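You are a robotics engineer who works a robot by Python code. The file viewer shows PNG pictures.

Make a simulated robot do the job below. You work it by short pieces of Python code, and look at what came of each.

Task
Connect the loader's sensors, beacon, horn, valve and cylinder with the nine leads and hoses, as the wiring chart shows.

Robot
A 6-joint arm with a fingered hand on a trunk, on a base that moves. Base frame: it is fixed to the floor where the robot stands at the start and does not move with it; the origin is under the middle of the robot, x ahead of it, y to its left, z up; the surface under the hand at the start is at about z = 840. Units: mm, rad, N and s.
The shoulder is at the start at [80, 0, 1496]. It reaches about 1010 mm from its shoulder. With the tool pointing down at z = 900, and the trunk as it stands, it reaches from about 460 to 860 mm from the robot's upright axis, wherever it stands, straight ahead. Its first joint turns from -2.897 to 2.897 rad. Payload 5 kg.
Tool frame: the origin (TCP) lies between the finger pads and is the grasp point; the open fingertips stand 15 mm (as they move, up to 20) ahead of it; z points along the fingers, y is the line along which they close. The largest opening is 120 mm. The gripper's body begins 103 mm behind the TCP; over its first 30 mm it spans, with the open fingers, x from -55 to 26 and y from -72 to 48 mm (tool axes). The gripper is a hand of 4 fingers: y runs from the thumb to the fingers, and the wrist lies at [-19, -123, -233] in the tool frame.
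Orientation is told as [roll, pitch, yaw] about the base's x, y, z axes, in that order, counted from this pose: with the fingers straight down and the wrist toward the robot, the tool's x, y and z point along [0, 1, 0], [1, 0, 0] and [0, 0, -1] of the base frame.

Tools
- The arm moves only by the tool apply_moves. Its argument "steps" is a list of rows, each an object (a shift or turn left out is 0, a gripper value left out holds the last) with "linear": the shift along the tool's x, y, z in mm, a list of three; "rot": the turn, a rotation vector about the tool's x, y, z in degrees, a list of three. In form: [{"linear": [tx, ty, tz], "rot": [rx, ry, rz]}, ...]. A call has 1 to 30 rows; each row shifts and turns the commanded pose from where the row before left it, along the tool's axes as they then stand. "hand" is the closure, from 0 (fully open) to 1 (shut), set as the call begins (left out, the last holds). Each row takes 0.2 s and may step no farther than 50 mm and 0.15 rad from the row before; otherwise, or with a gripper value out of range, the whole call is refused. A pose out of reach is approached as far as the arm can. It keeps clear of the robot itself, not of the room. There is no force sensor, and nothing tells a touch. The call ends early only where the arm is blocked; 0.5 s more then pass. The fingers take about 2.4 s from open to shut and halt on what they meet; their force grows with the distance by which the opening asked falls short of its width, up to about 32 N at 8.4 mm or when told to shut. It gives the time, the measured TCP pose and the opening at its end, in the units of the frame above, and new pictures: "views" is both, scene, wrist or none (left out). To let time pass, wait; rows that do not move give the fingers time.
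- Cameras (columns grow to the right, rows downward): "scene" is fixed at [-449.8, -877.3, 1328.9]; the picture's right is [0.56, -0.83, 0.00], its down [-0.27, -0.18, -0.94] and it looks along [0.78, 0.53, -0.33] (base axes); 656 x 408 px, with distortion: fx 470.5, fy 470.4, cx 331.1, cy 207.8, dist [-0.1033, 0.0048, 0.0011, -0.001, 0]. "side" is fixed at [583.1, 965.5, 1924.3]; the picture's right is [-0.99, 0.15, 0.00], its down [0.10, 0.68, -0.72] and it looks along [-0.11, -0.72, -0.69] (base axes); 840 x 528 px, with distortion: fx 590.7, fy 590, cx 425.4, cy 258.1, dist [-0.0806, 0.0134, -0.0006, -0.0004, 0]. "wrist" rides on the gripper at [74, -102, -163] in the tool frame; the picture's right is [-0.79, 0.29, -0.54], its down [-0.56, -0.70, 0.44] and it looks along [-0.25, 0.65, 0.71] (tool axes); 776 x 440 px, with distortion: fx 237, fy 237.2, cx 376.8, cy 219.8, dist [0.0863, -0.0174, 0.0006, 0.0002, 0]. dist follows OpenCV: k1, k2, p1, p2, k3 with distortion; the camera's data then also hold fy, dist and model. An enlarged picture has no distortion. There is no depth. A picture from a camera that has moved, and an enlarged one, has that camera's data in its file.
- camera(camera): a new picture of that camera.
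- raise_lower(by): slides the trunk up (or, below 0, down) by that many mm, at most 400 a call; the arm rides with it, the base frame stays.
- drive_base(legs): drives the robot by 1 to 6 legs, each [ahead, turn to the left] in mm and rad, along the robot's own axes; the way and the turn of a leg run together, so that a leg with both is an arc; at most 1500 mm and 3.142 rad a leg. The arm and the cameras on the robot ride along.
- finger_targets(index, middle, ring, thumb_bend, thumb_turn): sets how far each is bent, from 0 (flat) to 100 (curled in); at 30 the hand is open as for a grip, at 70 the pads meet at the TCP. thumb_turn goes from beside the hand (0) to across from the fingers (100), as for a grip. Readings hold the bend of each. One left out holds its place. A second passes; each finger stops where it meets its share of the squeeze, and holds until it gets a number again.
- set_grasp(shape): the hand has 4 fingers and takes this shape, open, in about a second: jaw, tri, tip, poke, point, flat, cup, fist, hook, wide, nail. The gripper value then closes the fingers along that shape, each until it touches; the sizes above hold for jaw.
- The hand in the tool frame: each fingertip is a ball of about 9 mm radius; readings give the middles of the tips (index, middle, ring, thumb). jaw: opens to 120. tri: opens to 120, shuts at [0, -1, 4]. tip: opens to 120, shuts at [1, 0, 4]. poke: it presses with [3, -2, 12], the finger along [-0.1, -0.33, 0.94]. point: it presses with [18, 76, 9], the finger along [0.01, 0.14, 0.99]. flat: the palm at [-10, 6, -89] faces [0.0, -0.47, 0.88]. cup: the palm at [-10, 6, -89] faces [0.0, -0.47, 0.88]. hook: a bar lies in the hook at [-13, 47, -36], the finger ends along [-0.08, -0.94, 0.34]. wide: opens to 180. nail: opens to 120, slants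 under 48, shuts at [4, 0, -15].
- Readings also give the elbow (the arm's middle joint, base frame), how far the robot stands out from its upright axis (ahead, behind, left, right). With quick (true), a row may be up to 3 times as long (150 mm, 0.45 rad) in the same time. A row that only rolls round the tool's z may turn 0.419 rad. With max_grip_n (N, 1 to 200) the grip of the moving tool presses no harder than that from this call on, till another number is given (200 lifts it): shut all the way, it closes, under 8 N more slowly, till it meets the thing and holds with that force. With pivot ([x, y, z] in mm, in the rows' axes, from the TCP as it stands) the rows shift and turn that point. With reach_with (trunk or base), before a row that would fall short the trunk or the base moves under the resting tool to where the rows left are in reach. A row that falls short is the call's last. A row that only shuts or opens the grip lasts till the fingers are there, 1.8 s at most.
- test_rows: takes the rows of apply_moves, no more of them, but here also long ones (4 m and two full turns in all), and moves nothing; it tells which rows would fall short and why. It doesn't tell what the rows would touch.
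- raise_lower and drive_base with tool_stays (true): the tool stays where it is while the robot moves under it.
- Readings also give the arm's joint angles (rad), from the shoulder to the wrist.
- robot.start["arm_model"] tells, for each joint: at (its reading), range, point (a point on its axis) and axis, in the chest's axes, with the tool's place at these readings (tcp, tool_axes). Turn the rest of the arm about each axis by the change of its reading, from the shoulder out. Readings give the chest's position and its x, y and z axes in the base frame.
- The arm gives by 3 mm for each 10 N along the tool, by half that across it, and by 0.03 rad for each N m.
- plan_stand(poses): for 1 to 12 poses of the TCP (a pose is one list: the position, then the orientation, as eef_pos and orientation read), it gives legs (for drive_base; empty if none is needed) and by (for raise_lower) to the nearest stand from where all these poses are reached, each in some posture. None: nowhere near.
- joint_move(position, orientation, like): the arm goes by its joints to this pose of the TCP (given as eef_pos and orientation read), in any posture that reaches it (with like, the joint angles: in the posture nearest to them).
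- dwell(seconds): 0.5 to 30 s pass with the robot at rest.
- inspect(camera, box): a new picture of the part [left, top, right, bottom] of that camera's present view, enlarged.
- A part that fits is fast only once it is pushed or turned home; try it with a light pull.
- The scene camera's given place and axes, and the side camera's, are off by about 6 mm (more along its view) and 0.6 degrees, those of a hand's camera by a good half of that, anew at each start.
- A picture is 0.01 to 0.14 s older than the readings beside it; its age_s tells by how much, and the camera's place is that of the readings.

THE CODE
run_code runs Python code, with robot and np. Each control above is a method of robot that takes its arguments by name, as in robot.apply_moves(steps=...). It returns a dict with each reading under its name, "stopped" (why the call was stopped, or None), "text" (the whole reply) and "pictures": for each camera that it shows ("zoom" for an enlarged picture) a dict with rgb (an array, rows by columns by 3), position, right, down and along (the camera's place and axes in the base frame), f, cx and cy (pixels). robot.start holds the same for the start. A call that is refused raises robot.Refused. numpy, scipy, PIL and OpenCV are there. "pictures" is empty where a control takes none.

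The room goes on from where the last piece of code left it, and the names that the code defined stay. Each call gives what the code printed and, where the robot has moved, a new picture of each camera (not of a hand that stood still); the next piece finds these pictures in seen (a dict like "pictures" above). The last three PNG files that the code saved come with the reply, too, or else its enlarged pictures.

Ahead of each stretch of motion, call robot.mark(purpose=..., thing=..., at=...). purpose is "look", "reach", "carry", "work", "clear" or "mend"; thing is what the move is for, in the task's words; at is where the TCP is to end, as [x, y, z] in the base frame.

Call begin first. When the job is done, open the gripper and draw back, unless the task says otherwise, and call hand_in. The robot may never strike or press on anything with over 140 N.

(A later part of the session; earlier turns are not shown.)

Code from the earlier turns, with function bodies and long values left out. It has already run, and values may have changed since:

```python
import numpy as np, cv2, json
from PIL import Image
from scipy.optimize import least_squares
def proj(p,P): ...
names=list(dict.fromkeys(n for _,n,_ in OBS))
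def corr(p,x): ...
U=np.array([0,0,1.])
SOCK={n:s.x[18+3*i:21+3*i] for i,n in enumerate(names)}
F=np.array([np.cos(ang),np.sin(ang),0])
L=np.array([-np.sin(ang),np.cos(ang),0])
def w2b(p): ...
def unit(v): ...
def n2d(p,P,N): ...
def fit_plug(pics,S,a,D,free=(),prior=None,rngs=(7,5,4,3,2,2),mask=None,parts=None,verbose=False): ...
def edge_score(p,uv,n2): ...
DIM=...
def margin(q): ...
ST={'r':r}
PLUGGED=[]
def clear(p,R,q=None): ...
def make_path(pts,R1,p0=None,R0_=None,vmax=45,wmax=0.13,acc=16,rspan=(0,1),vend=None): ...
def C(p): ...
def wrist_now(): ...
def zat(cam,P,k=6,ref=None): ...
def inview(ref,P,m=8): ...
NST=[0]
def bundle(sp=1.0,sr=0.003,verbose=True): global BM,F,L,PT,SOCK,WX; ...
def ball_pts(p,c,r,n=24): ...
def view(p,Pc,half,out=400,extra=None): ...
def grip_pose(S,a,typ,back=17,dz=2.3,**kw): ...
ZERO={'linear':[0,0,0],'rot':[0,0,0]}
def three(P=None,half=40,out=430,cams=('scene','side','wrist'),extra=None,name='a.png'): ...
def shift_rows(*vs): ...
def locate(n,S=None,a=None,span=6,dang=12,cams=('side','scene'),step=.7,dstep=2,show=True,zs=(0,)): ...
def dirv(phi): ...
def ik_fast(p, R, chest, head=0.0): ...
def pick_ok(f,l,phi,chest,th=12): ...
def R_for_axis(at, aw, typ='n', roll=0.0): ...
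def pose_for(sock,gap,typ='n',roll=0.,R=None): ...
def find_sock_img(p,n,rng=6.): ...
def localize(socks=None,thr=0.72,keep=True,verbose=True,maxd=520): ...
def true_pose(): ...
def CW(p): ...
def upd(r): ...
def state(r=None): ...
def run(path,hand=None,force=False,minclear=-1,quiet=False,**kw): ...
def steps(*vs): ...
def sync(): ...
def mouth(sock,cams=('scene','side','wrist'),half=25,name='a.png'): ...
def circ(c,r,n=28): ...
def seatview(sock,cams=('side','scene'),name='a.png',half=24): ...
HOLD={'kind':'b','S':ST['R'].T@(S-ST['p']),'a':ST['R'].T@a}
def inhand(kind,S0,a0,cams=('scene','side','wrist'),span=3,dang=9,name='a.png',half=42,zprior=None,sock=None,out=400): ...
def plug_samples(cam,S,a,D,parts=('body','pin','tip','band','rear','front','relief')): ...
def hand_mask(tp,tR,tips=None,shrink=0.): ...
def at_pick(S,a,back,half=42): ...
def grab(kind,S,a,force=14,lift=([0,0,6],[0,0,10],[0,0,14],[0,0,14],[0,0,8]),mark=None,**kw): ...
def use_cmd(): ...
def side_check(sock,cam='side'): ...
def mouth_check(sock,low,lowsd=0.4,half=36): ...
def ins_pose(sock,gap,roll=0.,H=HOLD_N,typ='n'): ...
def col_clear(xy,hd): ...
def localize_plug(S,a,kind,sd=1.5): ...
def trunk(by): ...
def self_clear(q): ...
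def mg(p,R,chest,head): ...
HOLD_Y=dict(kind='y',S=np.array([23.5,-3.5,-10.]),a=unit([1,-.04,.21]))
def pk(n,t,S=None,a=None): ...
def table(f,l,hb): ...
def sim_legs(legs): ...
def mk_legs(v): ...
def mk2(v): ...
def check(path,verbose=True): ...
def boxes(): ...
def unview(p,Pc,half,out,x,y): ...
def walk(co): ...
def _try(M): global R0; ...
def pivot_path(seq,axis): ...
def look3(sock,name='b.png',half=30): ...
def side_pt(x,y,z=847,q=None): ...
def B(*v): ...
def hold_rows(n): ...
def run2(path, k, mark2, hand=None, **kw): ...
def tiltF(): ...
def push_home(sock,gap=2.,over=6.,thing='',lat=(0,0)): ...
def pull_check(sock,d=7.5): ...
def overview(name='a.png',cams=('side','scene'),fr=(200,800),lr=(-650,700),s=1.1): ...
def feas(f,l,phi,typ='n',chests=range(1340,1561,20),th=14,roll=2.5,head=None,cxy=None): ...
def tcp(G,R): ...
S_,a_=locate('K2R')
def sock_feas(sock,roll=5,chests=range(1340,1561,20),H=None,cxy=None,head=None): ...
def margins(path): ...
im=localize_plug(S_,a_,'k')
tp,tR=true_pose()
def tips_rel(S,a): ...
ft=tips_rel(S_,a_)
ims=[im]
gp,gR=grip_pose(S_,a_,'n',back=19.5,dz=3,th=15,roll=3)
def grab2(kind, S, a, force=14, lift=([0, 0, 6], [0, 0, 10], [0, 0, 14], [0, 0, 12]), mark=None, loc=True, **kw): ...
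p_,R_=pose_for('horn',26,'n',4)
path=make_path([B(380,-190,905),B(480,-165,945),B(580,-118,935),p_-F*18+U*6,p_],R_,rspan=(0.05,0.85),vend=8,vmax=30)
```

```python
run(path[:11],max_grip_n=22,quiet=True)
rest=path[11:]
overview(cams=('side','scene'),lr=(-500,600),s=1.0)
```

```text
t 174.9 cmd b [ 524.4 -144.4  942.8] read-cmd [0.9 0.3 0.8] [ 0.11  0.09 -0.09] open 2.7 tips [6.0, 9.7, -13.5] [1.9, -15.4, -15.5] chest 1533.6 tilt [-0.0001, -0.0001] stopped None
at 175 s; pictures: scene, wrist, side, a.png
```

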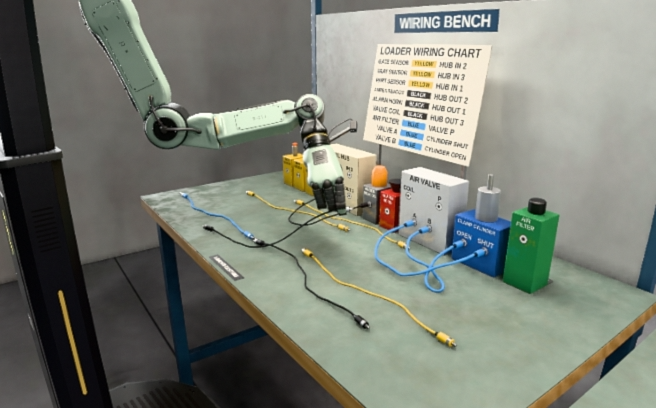

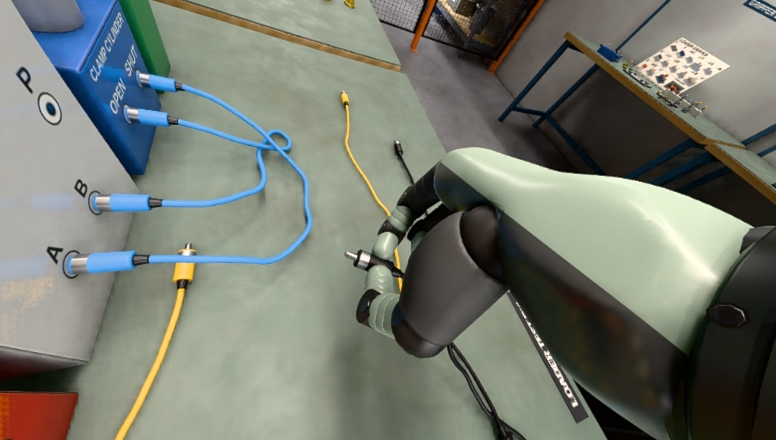

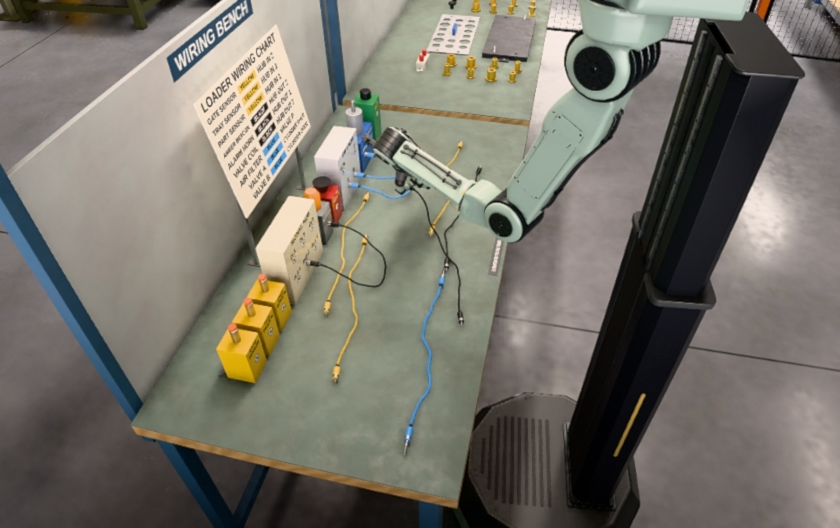

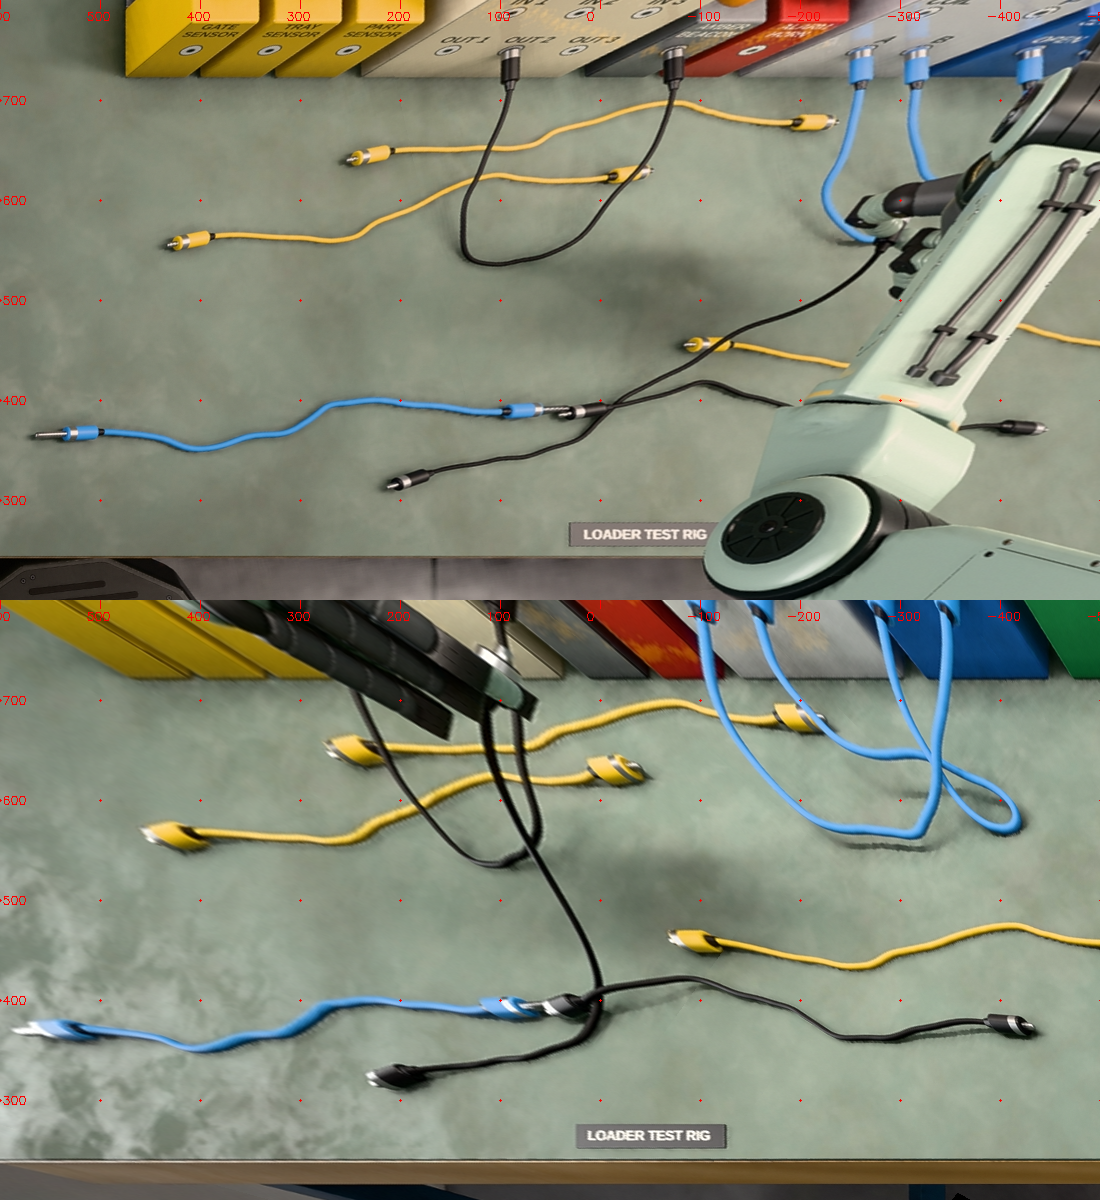

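```python
path=make_path([B(585,-117,935),p_-F*18+U*6,p_],R_,rspan=(0.0,0.75),vend=8,vmax=30)
run(path)
St_,at_=mouth_check('horn',2.6)
overview(name='b.png',lr=(-500,600),s=1.0)
```

```text
9 rows; ik True margin 0.42 maxdq 0.09 self 138 clear [(17.2, 'plug_beacon', 'tIP'), (41.9, 'bh', 'tIP'), (43.7, 'hub', 'cam'), (51.5, 'table', 'itip')] qend [ 0.47  0.42  1.07 -0.56 -1.18  1.58]
t 177.0 cmd b [667.4 -93.2 881.2] read-cmd [ 3.   0.  -0.7] [ 0.05  0.47 -0.21] open 2.8 tips [7.0, 8.8, -14.3] [3.4, -15.3, -16.1] chest 1533.6 tilt [0.0002, -0.0003] stopped None
loc dev b [0. 0. 0.] [0. 0. 0.] {} missed []
pose from command
in hand: back 19.9 low 2.90 y -3.51 theta 11.1 yaw -6.5 rms 0.8 ['wrist'] [48] sd [0.14 0.16 0.38] [0.34 0.6 ]
  tip-socket b [-25.47  -0.36   1.52] shoulder [-35.25  -0.11   0.92] axis L -1.4 U 3.5 deg
  scene tip-socket [-25.39  -1.04   0.23] shift [ 0.07 -0.69 -1.29] rms 0.25 [3]
  side tip-socket [-25.34   0.57   0.5 ] shift [ 0.13  0.94 -1.04] rms 0.25 [11]
at 177 s; pictures: scene, wrist, side, a.png, b.png
```

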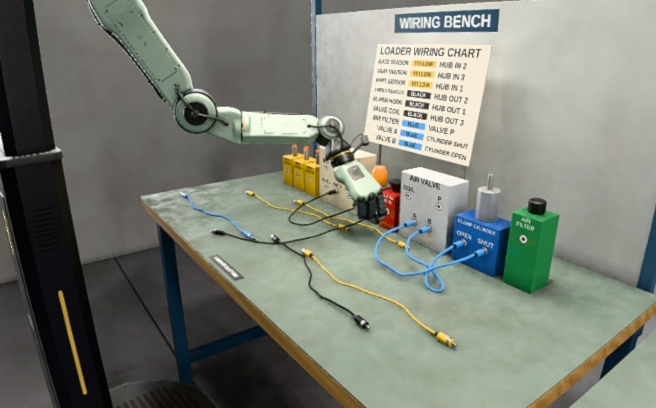

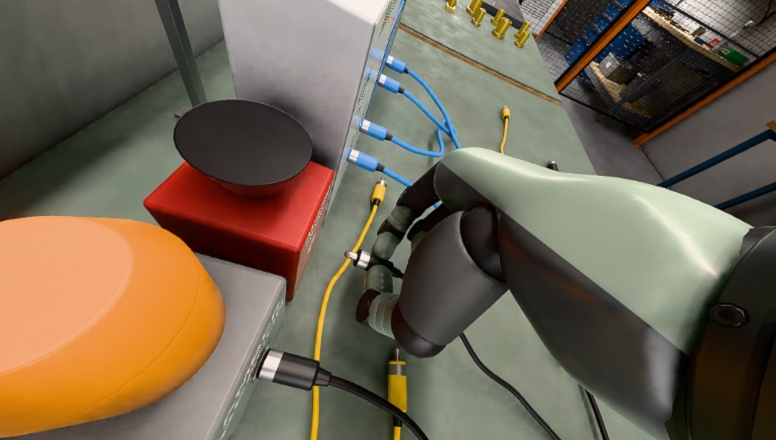

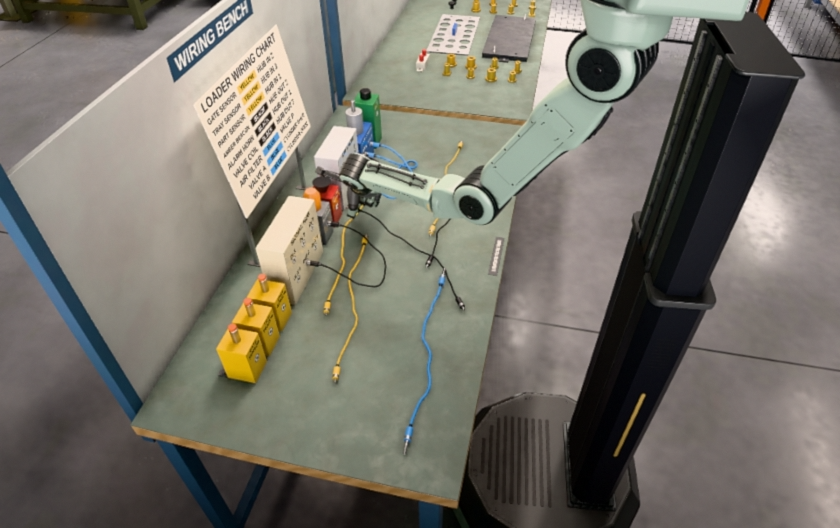

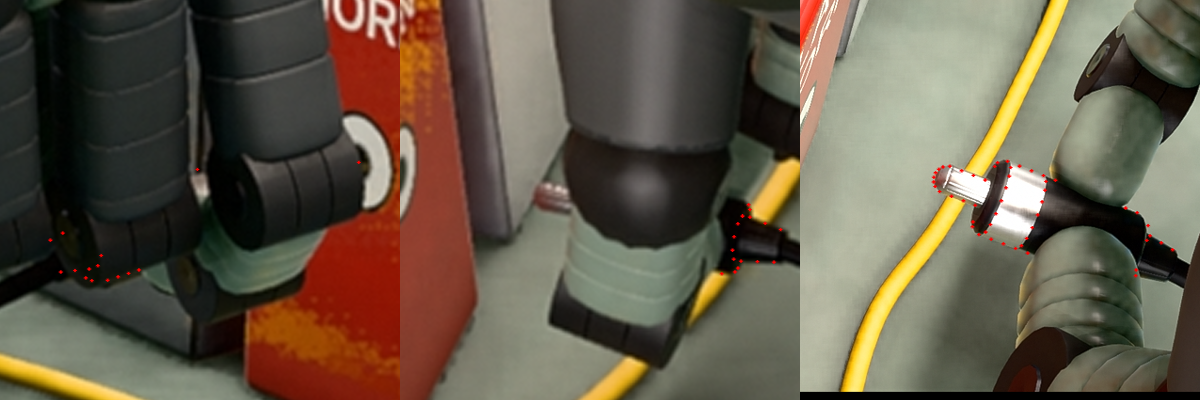

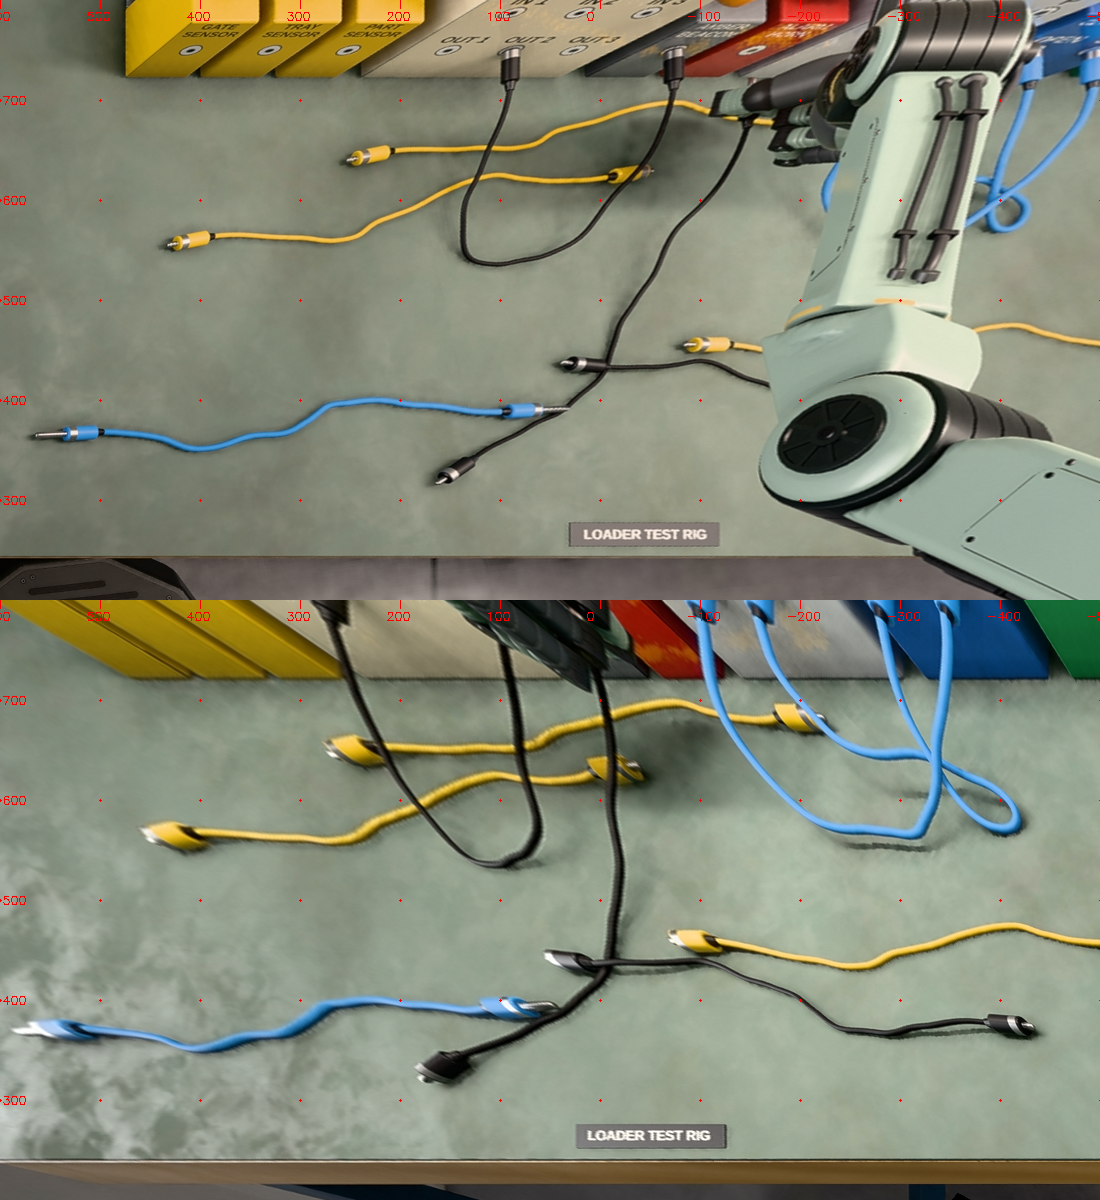

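```python
def kind_of(n): return 'b' if n in ('A','B','P','open','shut','filter') else 'k'
def localize(socks=None,thr=0.72,keep=False,verbose=True,maxd=520,plugs=True):
    w=wrist_now(); cw=C(w); Z_={}; ZP={}; mk=hand_mask(ST['p'],ST['R'])
    for n in (names if socks is None else socks):
        d=SOCK[n]-cw['position']
        if n in PLUGGED:
            Pc=SOCK[n]-F*14
            if plugs and inview(w,Pc,20) and np.linalg.norm(d)<340 and mk(cw,np.array([Pc,SOCK[n]-F*4])).all() and d@F>-3: ZP[n]=C(zat('wrist',Pc,k=4.5))
            continue
        if not inview(w,SOCK[n],12) or d@F<0.07*np.linalg.norm(d) or np.linalg.norm(d)>maxd: continue
        if not mk(cw,SOCK[n][None])[0]: continue
        Z_[n]=C(zat('wrist',SOCK[n]))
    dev=np.zeros(6); ob={}; op={}
    for it in range(2):
        ob={}
        for n,p in Z_.items():
            uv,sc=find_sock_img(corr(p,dev),n,rng=5 if it==0 else 2)
            if sc>thr: ob[n]=(uv,sc)
        op={}
        for n,p in ZP.items():
            q=corr(p,dev); S0=SOCK[n]+F*0.3; D=DIM[kind_of(n)]; v=unit(S0-q['position']); e1=unit(np.cross(v,F)); e2=np.cross(v,e1)
            m2=lambda q,P: mk(q,P)&(P@F<SOCK[n]@F-1.0)
            P,N,tg=plug_samples(q,S0,F,D); m=m2(q,P)
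            if m.sum()<18: continue
            g=np.arange(-4,4.1,0.4) if it==0 else np.arange(-1.6,1.7,0.4); o=np.array([e1*i+e2*j for i in g for j in g])
            uv,n2=n2d(q,P[m],N[m]); dd=proj(q,S0+o)-proj(q,S0); sc=edge_score(q,uv[None]+dd[:,None],n2[None])-0.02*(o**2).sum(1); S1=S0+o[sc.argmax()]
            S2,a2,d_,info=fit_plug([q],S1,F,D,rngs=(2.5,2,1.5),mask=m2,prior=lambda s,b:np.r_[(s-S0)@v/0.05,(b-F)@v/0.005,(b-F)/0.03])
            if info['rms']<1.1 and info['n'][0]>=16: op[n]=(proj(q,S2)[0],info['rms'],0.4*q['f']/np.linalg.norm(S0-q['position']))
        if not ob and not op: break
        def res(x):
            r=np.concatenate([(proj(corr(Z_[n],x),SOCK[n])[0]-uv)/0.7 for n,(uv,sc) in ob.items()]+[(proj(corr(ZP[n],x),SOCK[n]+F*0.3)[0]-uv)/sd for n,(uv,sc,sd) in op.items()]); r=np.sign(r)*np.sqrt(8*np.log1p(r*r/8))
            return np.r_[r,x[:3]/1.3,x[3:]/0.0015]
        s=least_squares(res,dev,x_scale=[1,1,1,.001,.001,.001],loss='linear',method='lm'); dev=s.x
    NST[0]+=1; ST['dev'][NST[0]]=dev
    ST['devcov']=np.linalg.inv(s.jac.T@s.jac) if (ob or op) else np.diag([1.3**2]*3+[0.0015**2]*3)
    if verbose: print('loc dev b',w2b(dev[:3]).round(2),w2b(np.degrees(dev[3:])).round(2),{n:(round(v[1],2),round(float(np.linalg.norm(proj(corr(Z_[n],dev),SOCK[n])[0]-v[0])),1)) for n,v in ob.items()},'plugs',{n:(round(float(v[1]),2),round(float(np.linalg.norm(proj(corr(ZP[n],dev),SOCK[n]+F*0.3)[0]-v[0])/v[2]*0.4),2)) for n,v in op.items()},'missed',[n for n in Z_ if n not in ob]+[n for n in ZP if n not in op])
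    ob=dict(ob); ob.update(op)
    return Z_,ob
St_,at_=mouth_check('horn',2.6)
```

```text
loc dev b [ 0.56 -2.75 -0.67] [-0.02 -0.01  0.05] {} plugs {'beacon': (0.76, 0.24), 'A': (0.47, 0.12), 'B': (0.44, 0.39)} missed []
true-cmd [ 1.14 -0.17 -1.16]
in hand: back 19.9 low 3.02 y -3.43 theta 10.9 yaw -6.6 rms 0.73 ['wrist'] [46] sd [0.14 0.15 0.38] [0.34 0.6 ]
  tip-socket b [-24.18  -0.73   0.09] shoulder [-33.96  -0.46  -0.46] axis L -1.6 U 3.2 deg
  scene tip-socket [-25.4   -0.43  -1.51] shift [-1.21  0.28 -1.64] rms 0.35 [8]
  side tip-socket [-24.87  -0.42  -0.6 ] shift [-0.69  0.31 -0.69] rms 0.24 [13]
at 177 s; pictures: a.png
```

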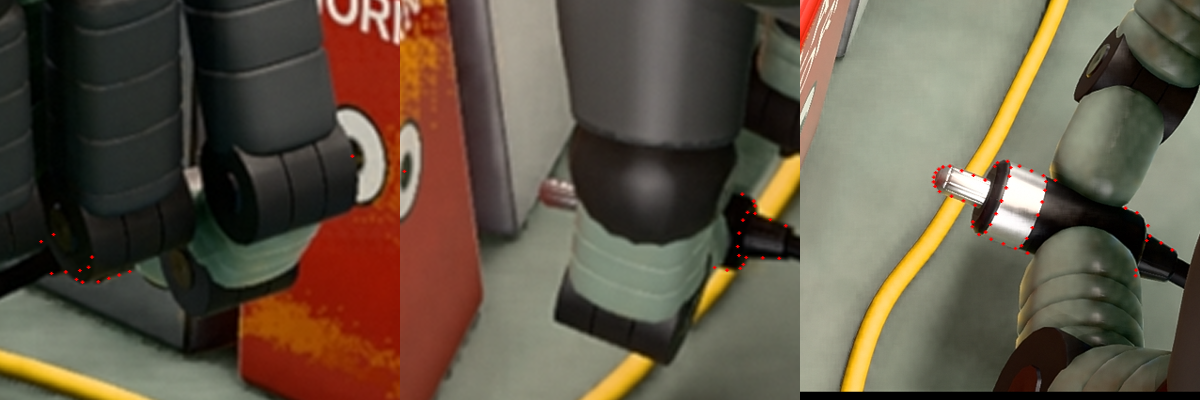

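```python
HOLD['S'],HOLD['a']=St_,at_
sync()
p_,R_=pose_for('horn',2,'n',4); p_=p_+U*0.4
print(check([(p_+F*12,R_)]))
run(make_path([p_-F*8,p_],R_,acc=10,vend=5),quiet=True)
St_,at_=mouth_check('horn',3.0,half=28)
```

```text
true-cmd [ 1.14 -0.17 -1.16] [ 0.19  0.47 -0.19]
1 rows; ik True margin 0.80 maxdq 0.22 self 193 clear [(7.0, 'bh', 'tIP'), (12.0, 'valve', 'iPIP'), (13.6, 'plug_beacon', 'tIP')] qend [ 0.45  0.57  0.83 -0.58 -1.16  1.59]
(np.True_, [(7.0, 'bh', 'tIP'), (12.0, 'valve', 'iPIP'), (13.6, 'plug_beacon', 'tIP')])
t 178.6 cmd b [690.  -93.4 882. ] read-cmd [ 0.6 -0.1  2.5] [-0.15 -0.16  0.18] open 2.8 tips [7.0, 8.8, -14.3] [3.4, -15.3, -16.1] chest 1533.6 tilt [0.0001, -0.0002] stopped None
loc dev b [0. 0. 0.] [0. 0. 0.] {} plugs {} missed []
pose from command
in hand: back 20.1 low 3.14 y -3.33 theta 9.6 yaw -7.1 rms 0.74 ['wrist'] [42] sd [0.18 0.16 0.41] [0.34 0.58]
  tip-socket b [-1.77  0.08  1.  ] shoulder [-11.57   0.02   0.76] axis L 0.4 U 1.4 deg
  scene tip-socket [-1.1  -0.56  0.93] shift [ 0.67 -0.65 -0.08] rms 0.35 [9]
  side tip-socket [-2.31 -0.52  1.43] shift [-0.54 -0.6   0.43] rms 0.26 [13]
at 179 s; pictures: scene, wrist, side, a.png
```

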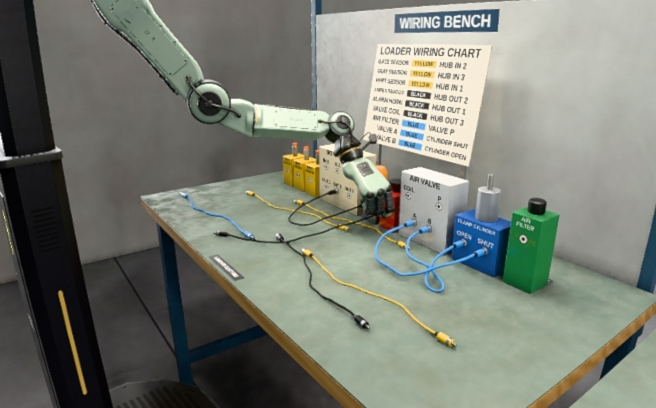

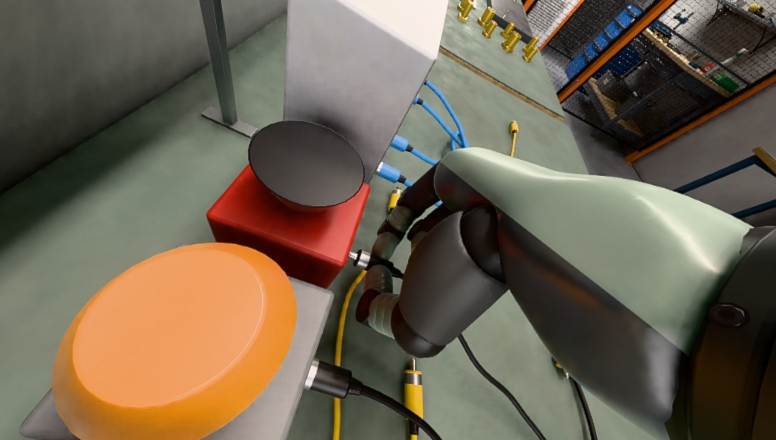

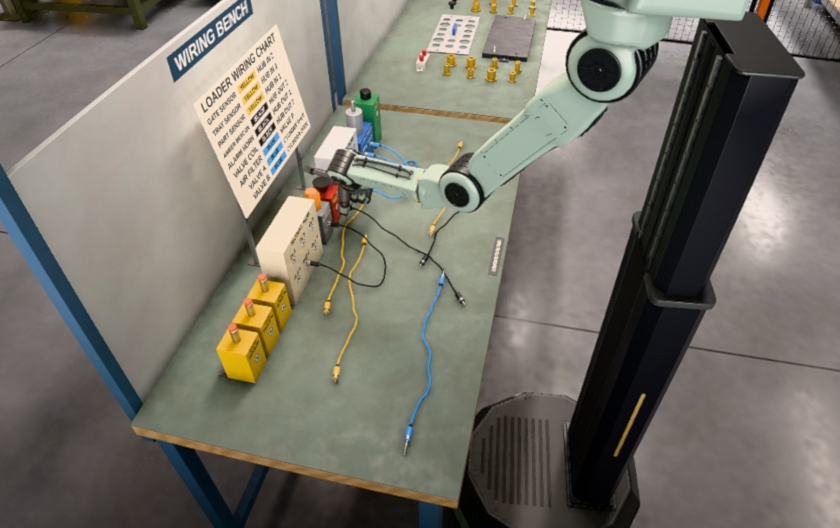

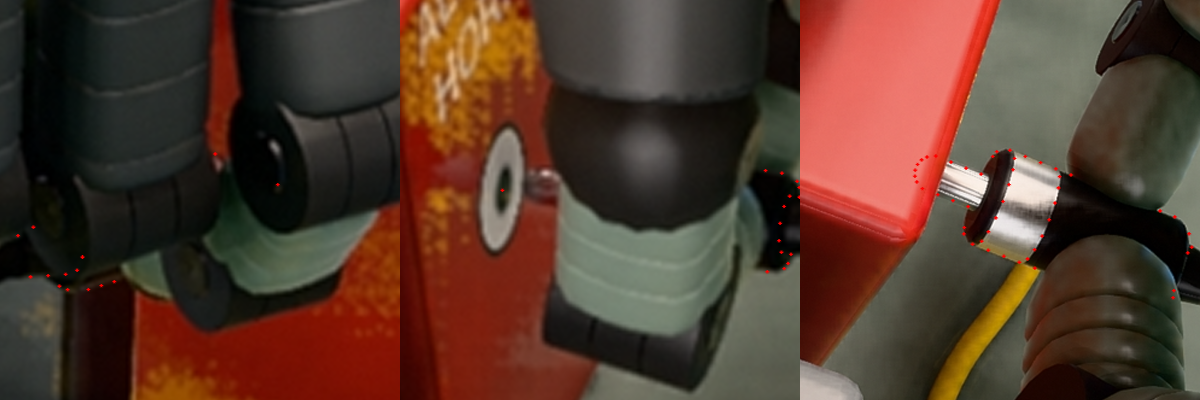

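```python
def push_home(sock,gap=2.,over=6.,thing='',lat=(0,0)):
    robot.mark(purpose='work',thing=thing,at=(ST['p']+F*(gap+10)).tolist())
    t0=tiltF(); f0=np.array(ST['r']['fingertips'])[[0,3]]
    run(steps([gap*0.45,lat[0],lat[1]],[gap*0.55+0.7,0,0],[1.6,0,0],[1.5,0,0]),quiet=True,minclear=-4)
    df=np.abs(np.array(ST['r']['fingertips'])[[0,3]]-f0).max()
    print('tilt change',round(tiltF()-t0,4),'finger change',df.round(1)); ST['t0']=t0
    if tiltF()-t0<-0.00055 or df>2.2: print('RESISTANCE AT MOUTH'); look3(sock); return False
    n=4; d=(6.2+over)/n
    run(steps(*[[d,0,0]]*n),quiet=True,minclear=-8)
    print('tilt change',round(tiltF()-t0,4)); ST['over']=over
    use_cmd(); ST['dev'][NST[0]]*=0; look3(sock); return True
push_home('horn',2.0,6.,'black lead plug into ALARM HORN',lat=(0.4,-1.1))
```

```text
t 180.0 cmd b [695.8 -93.  880.9] read-cmd [0.2 0.8 1.2] [-0.26 -0.09  0.19] open 2.8 tips [7.0, 8.8, -14.3] [3.4, -15.3, -16.1] chest 1532.8 tilt [-0.0003, 0.0] stopped None
tilt change -0.0004 finger change 0.0
t 181.2 cmd b [708.  -93.  880.9] read-cmd [-5.6  1.2  1.2] [-0.1  -0.16 -0.05] open 2.8 tips [7.0, 8.8, -14.3] [0.9, -14.8, -16.6] chest 1534.9 tilt [-0.0014, 0.0006] stopped None
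tilt change -0.0017
at 181 s; pictures: scene, wrist, side, b.png
```

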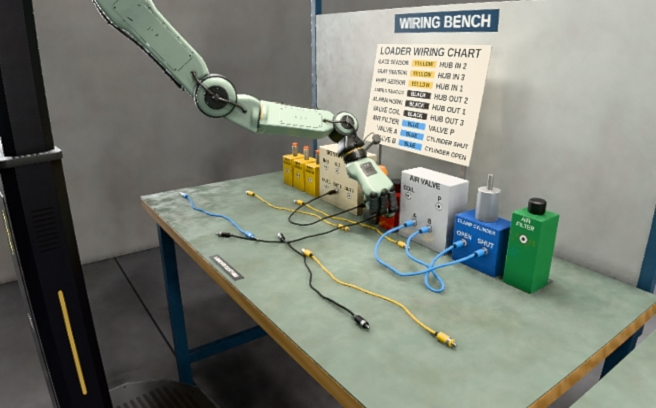

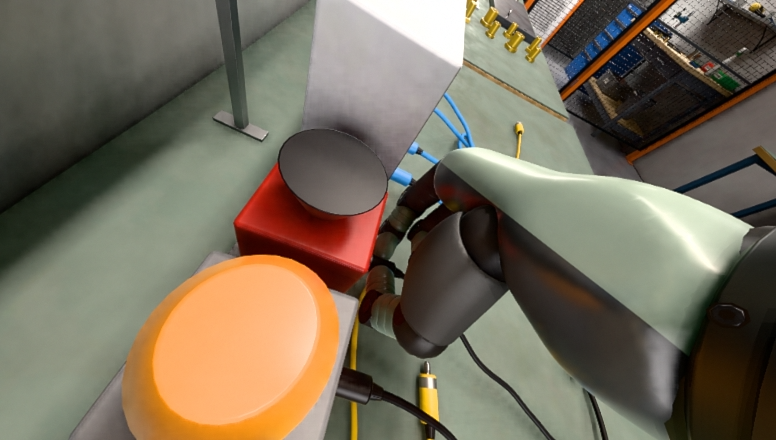

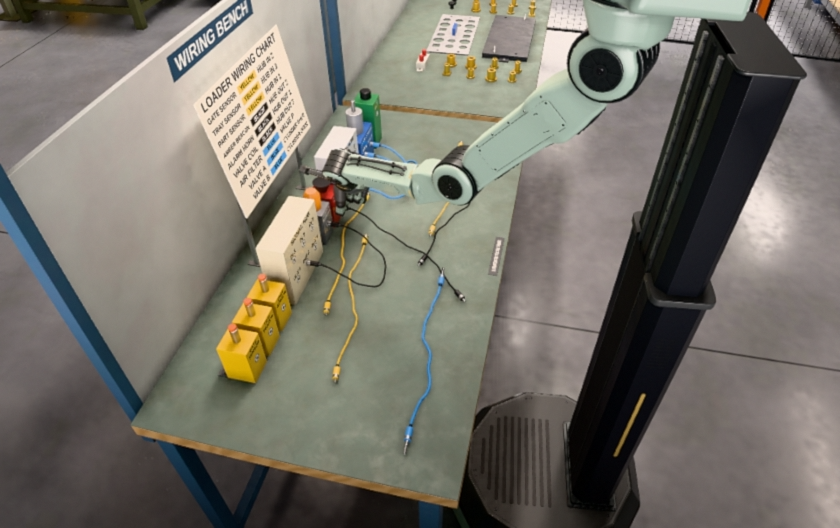

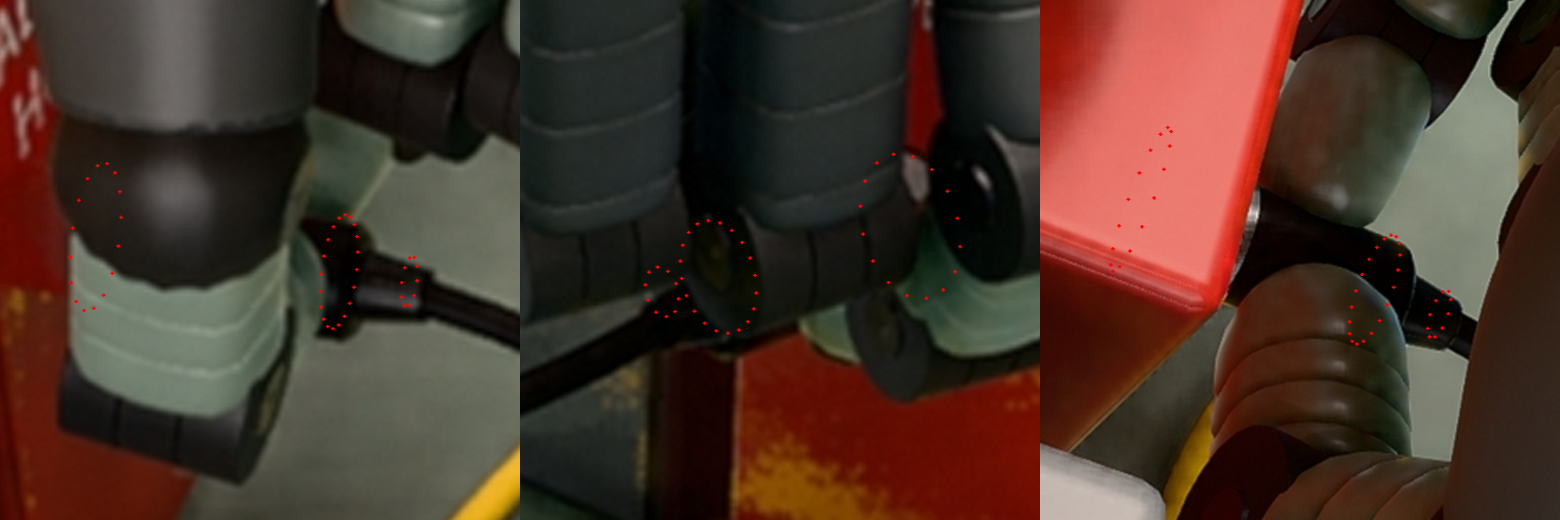

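```python
run(steps([1.6,0,0],[1.4,0,0]),quiet=True,minclear=-8); print('tilt change',round(tiltF()-ST['t0'],4)); look3('horn')
```

```text
t 182.0 cmd b [711.  -93.  880.9] read-cmd [-6.7  0.4  0.2] [-0.1  -0.16 -0.05] open 3.0 tips [7.0, 8.8, -14.3] [0.9, -14.8, -16.6] chest 1532.7 tilt [-0.0018, 0.0008] stopped None
tilt change -0.0021
at 182 s; pictures: scene, wrist, side, b.png
```

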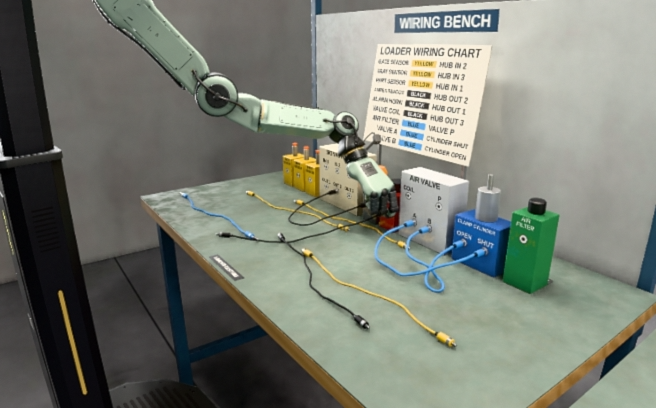

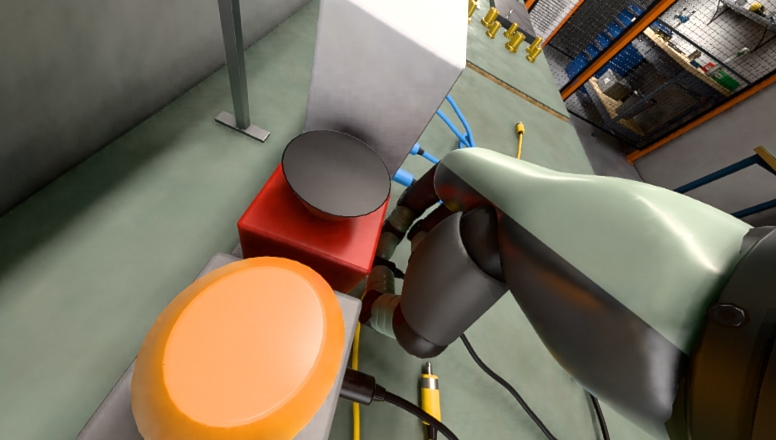

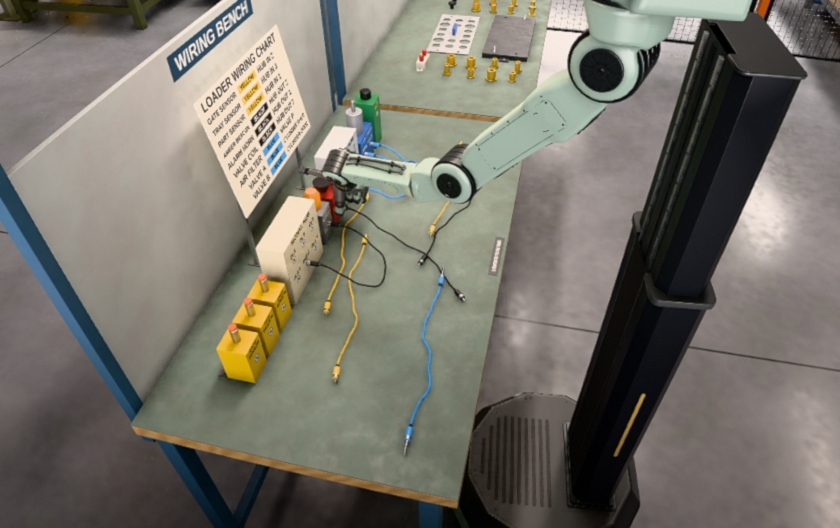

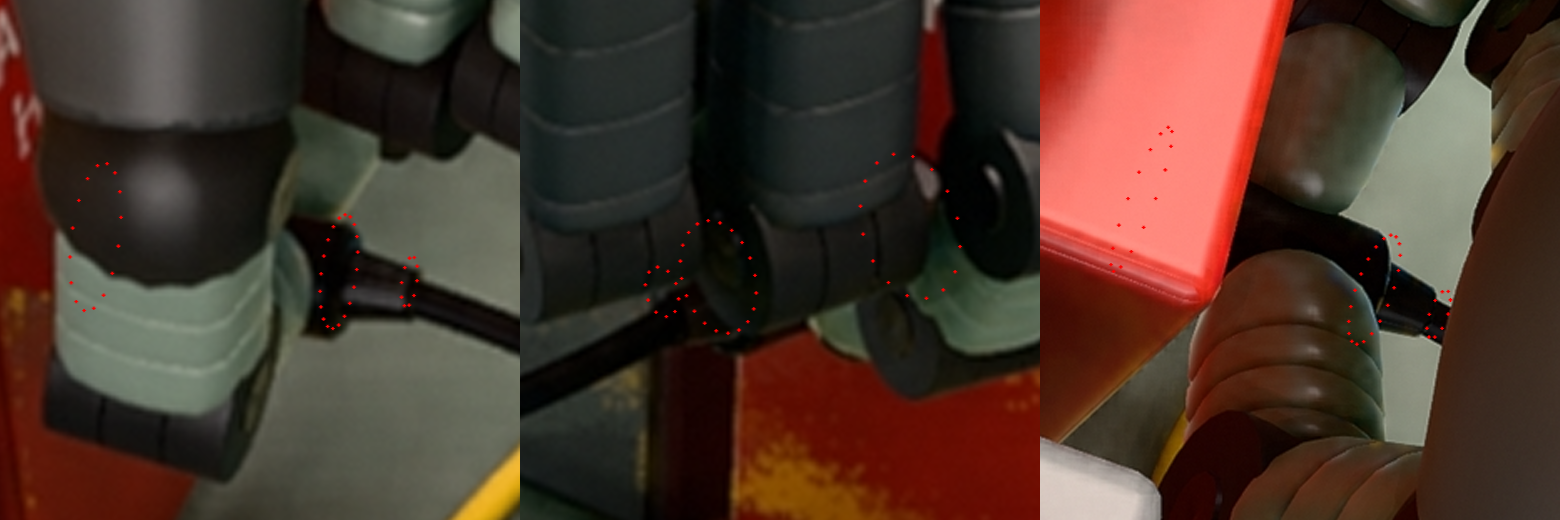

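```python
run(steps([1.5,0,0.6]),quiet=True,minclear=-8); print('tilt change',round(tiltF()-ST['t0'],4)); look3('horn',name='a.png')
pull_check('horn',12.5)
```

```text
t 182.6 cmd b [712.5 -93.  881.5] read-cmd [-7.9  0.3 -0.2] [-0.08 -0.05 -0.04] open 3.0 tips [7.0, 8.8, -14.3] [0.9, -14.8, -16.6] chest 1532.7 tilt [-0.0021, 0.001] stopped None
tilt change -0.0025
t 183.6 cmd b [700.  -93.  881.5] read-cmd [ 3.8 -0.5  0.6] [-0.22 -0.27  0.23] open 2.7 tips [7.0, 8.8, -14.3] [1.7, -15.1, -15.9] chest 1533.7 tilt [0.0005, -0.0005] stopped None
tilt change 0.0005
at 184 s; pictures: scene, wrist, side, a.png, b.png
```

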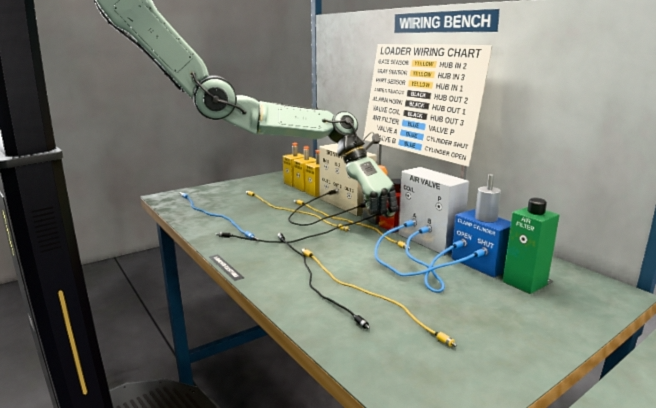

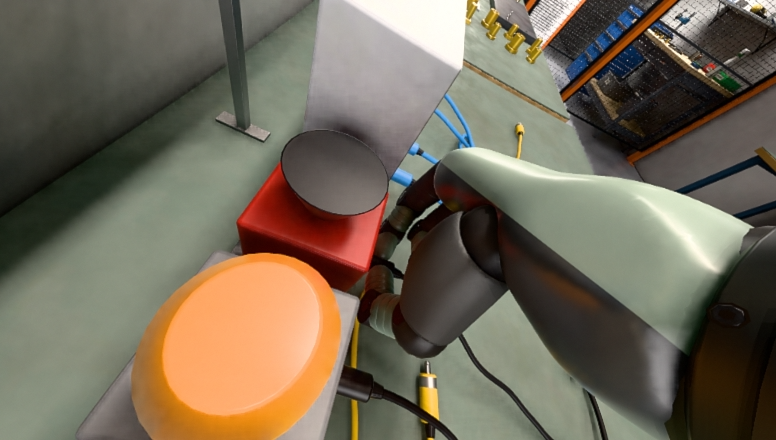

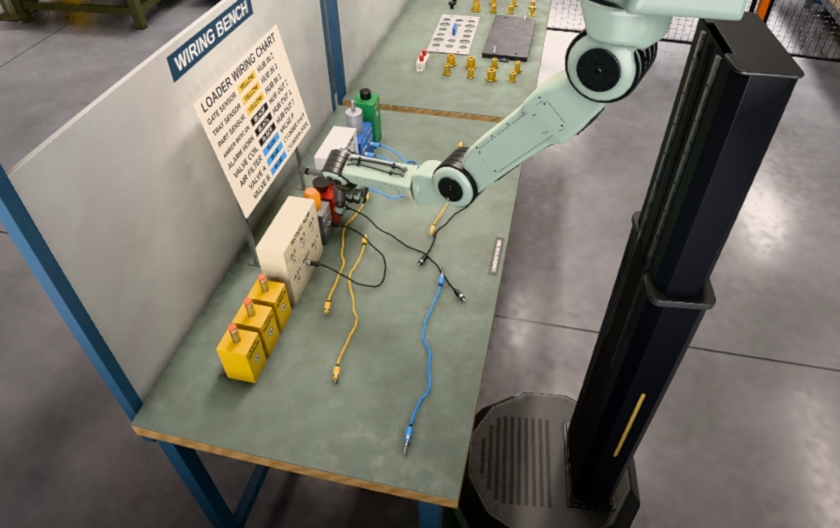

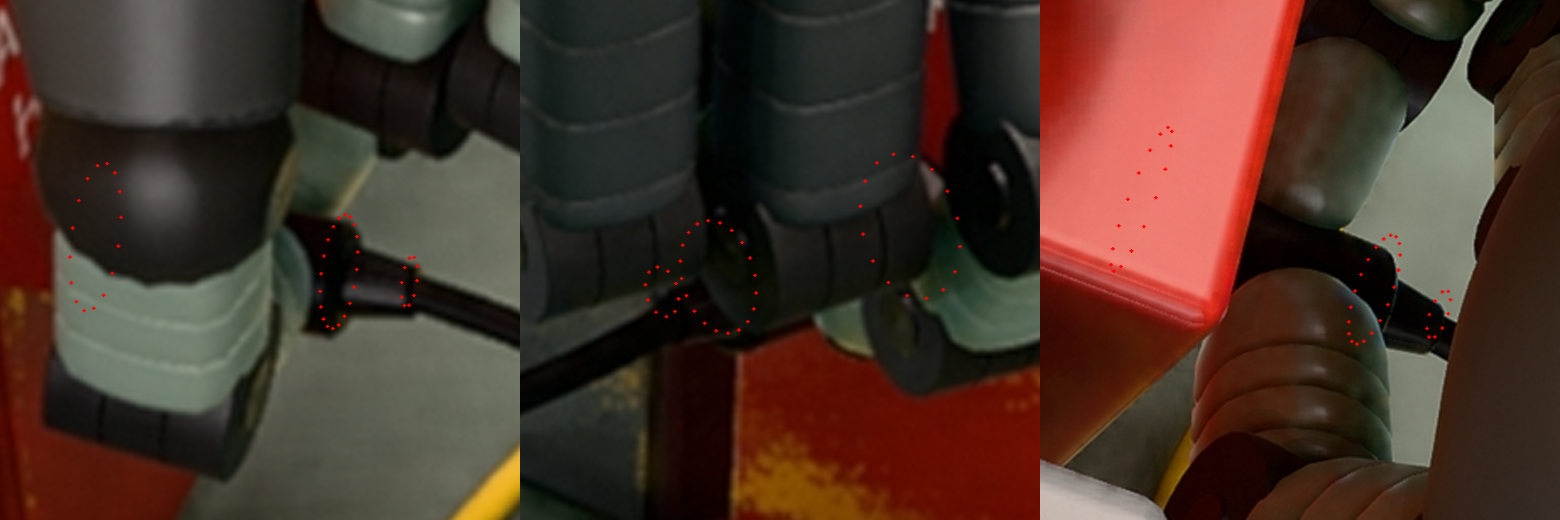

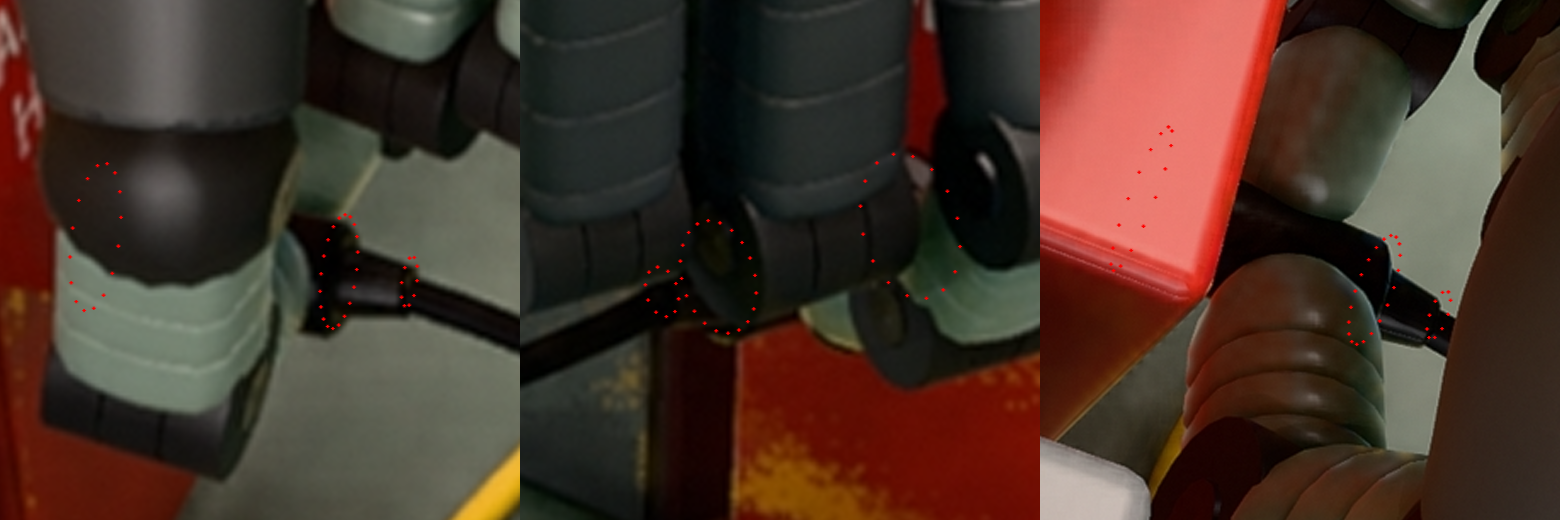

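```python
PLUGGED.append('horn')
S_,a_=locate('K3R',S=B(372,-432,847),a=dirv(-97),span=12,dang=16,step=1.0)
phi=np.degrees(np.arctan2(a_@L,a_@F))
for th in (14,20): print(th,feas(*w2b(S_)[:2],phi,th=th,roll=3,chests=range(1300,1421,20)))
```

```text
K3R score 3.92 S [ 371.  -428.5  846.6] dir -95.5 pitch -0.6 rms 0.7 [0, 63]
14 1300:0.15 1320:0.20 1340:-1.00 1360:-1.00 1380:-1.00 1400:-1.00 1420:-1.00
20 1300:0.16 1320:0.21 1340:0.25 1360:0.12 1380:-1.00 1400:-1.00 1420:-1.00
at 184 s; pictures: loc.png
```

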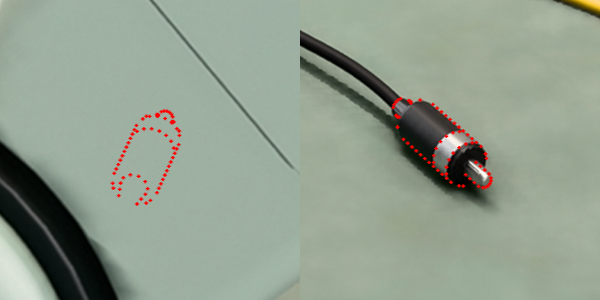

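```python
gp,gR=grip_pose(S_,a_,'n',back=19.5,dz=3,th=16,roll=3); gb=w2b(gp)
DZ=218
Rn=ST['R']
path=hold_rows(2)+make_path([ST['p']+B(-7,0,15),B(672,-100,935),B(560,-250,1030),B(430,-380,1070),gp+U*(20+DZ)],gR,rspan=(0.1,1.0),vend=14)
print(check(path),margins(path))
ch=ST['chest']-U*DZ
for nm,(p1,R1) in dict(pick=(gp,gR),coil=ins_pose('coil',-16,4,H=HOLD_Y),coil30=ins_pose('coil',30,4,H=HOLD_Y)).items():
    q_=ik_fast(p1,R1,ch,ST['head']); sv=ST['chest']; ST['chest']=ch; print(nm,q_.round(2),margin(q_).round(2),round(self_clear(q_)),clear(p1,R1,q_)[:3]); ST['chest']=sv
```

```text
19 rows; ik True margin 0.14 maxdq 0.16 self 166 clear [(1.1, 'plug_horn', 'mDIP'), (9.0, 'bh', 'tIP'), (13.2, 'plug_beacon', 'tIP'), (29.5, 'valve', 'iPIP')] qend [ 1.05  0.89  0.71 -0.71 -1.87  2.26]
(np.True_, [(1.1, 'plug_horn', 'mDIP'), (9.0, 'bh', 'tIP'), (13.2, 'plug_beacon', 'tIP'), (29.5, 'valve', 'iPIP')]) [(2, 0.82), (2, 0.82), (4, 0.8), (4, 0.72), (4, 0.6), (4, 0.5), (4, 0.43), (4, 0.38), (4, 0.33), (4, 0.29), (4, 0.25), (4, 0.21), (4, 0.18), (4, 0.16), (4, 0.15), (4, 0.14), (4, 0.14), (4, 0.14), (4, 0.14)]
pick [ 1.05  0.91  0.63 -0.7  -1.81  2.31] [1.81 1.26 0.6  2.16 0.19 0.69] 167 [(-0.1, 'table', 'ttip'), (168.5, 'valve', 'wrist'), (172.0, 'rod', 'wrist')]
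coil [ 0.58  0.71  1.41 -0.45 -1.68  1.07] [2.28 1.46 1.15 2.41 0.32 1.93] 203 [(2.8, 'valve', 'iPIP'), (16.6, 'dome', 'tIP'), (18.7, 'bh', 'tIP')]
coil30 [ 0.62  0.62  1.59 -0.44 -1.75  1.  ] [2.25 1.55 0.97 2.43 0.26 2.  ] 189 [(48.8, 'valve', 'iPIP'), (52.5, 'plug_A', 'itip'), (55.5, 'bh', 'tIP')]
at 184 s; pictures: none, as the robot has not moved
```

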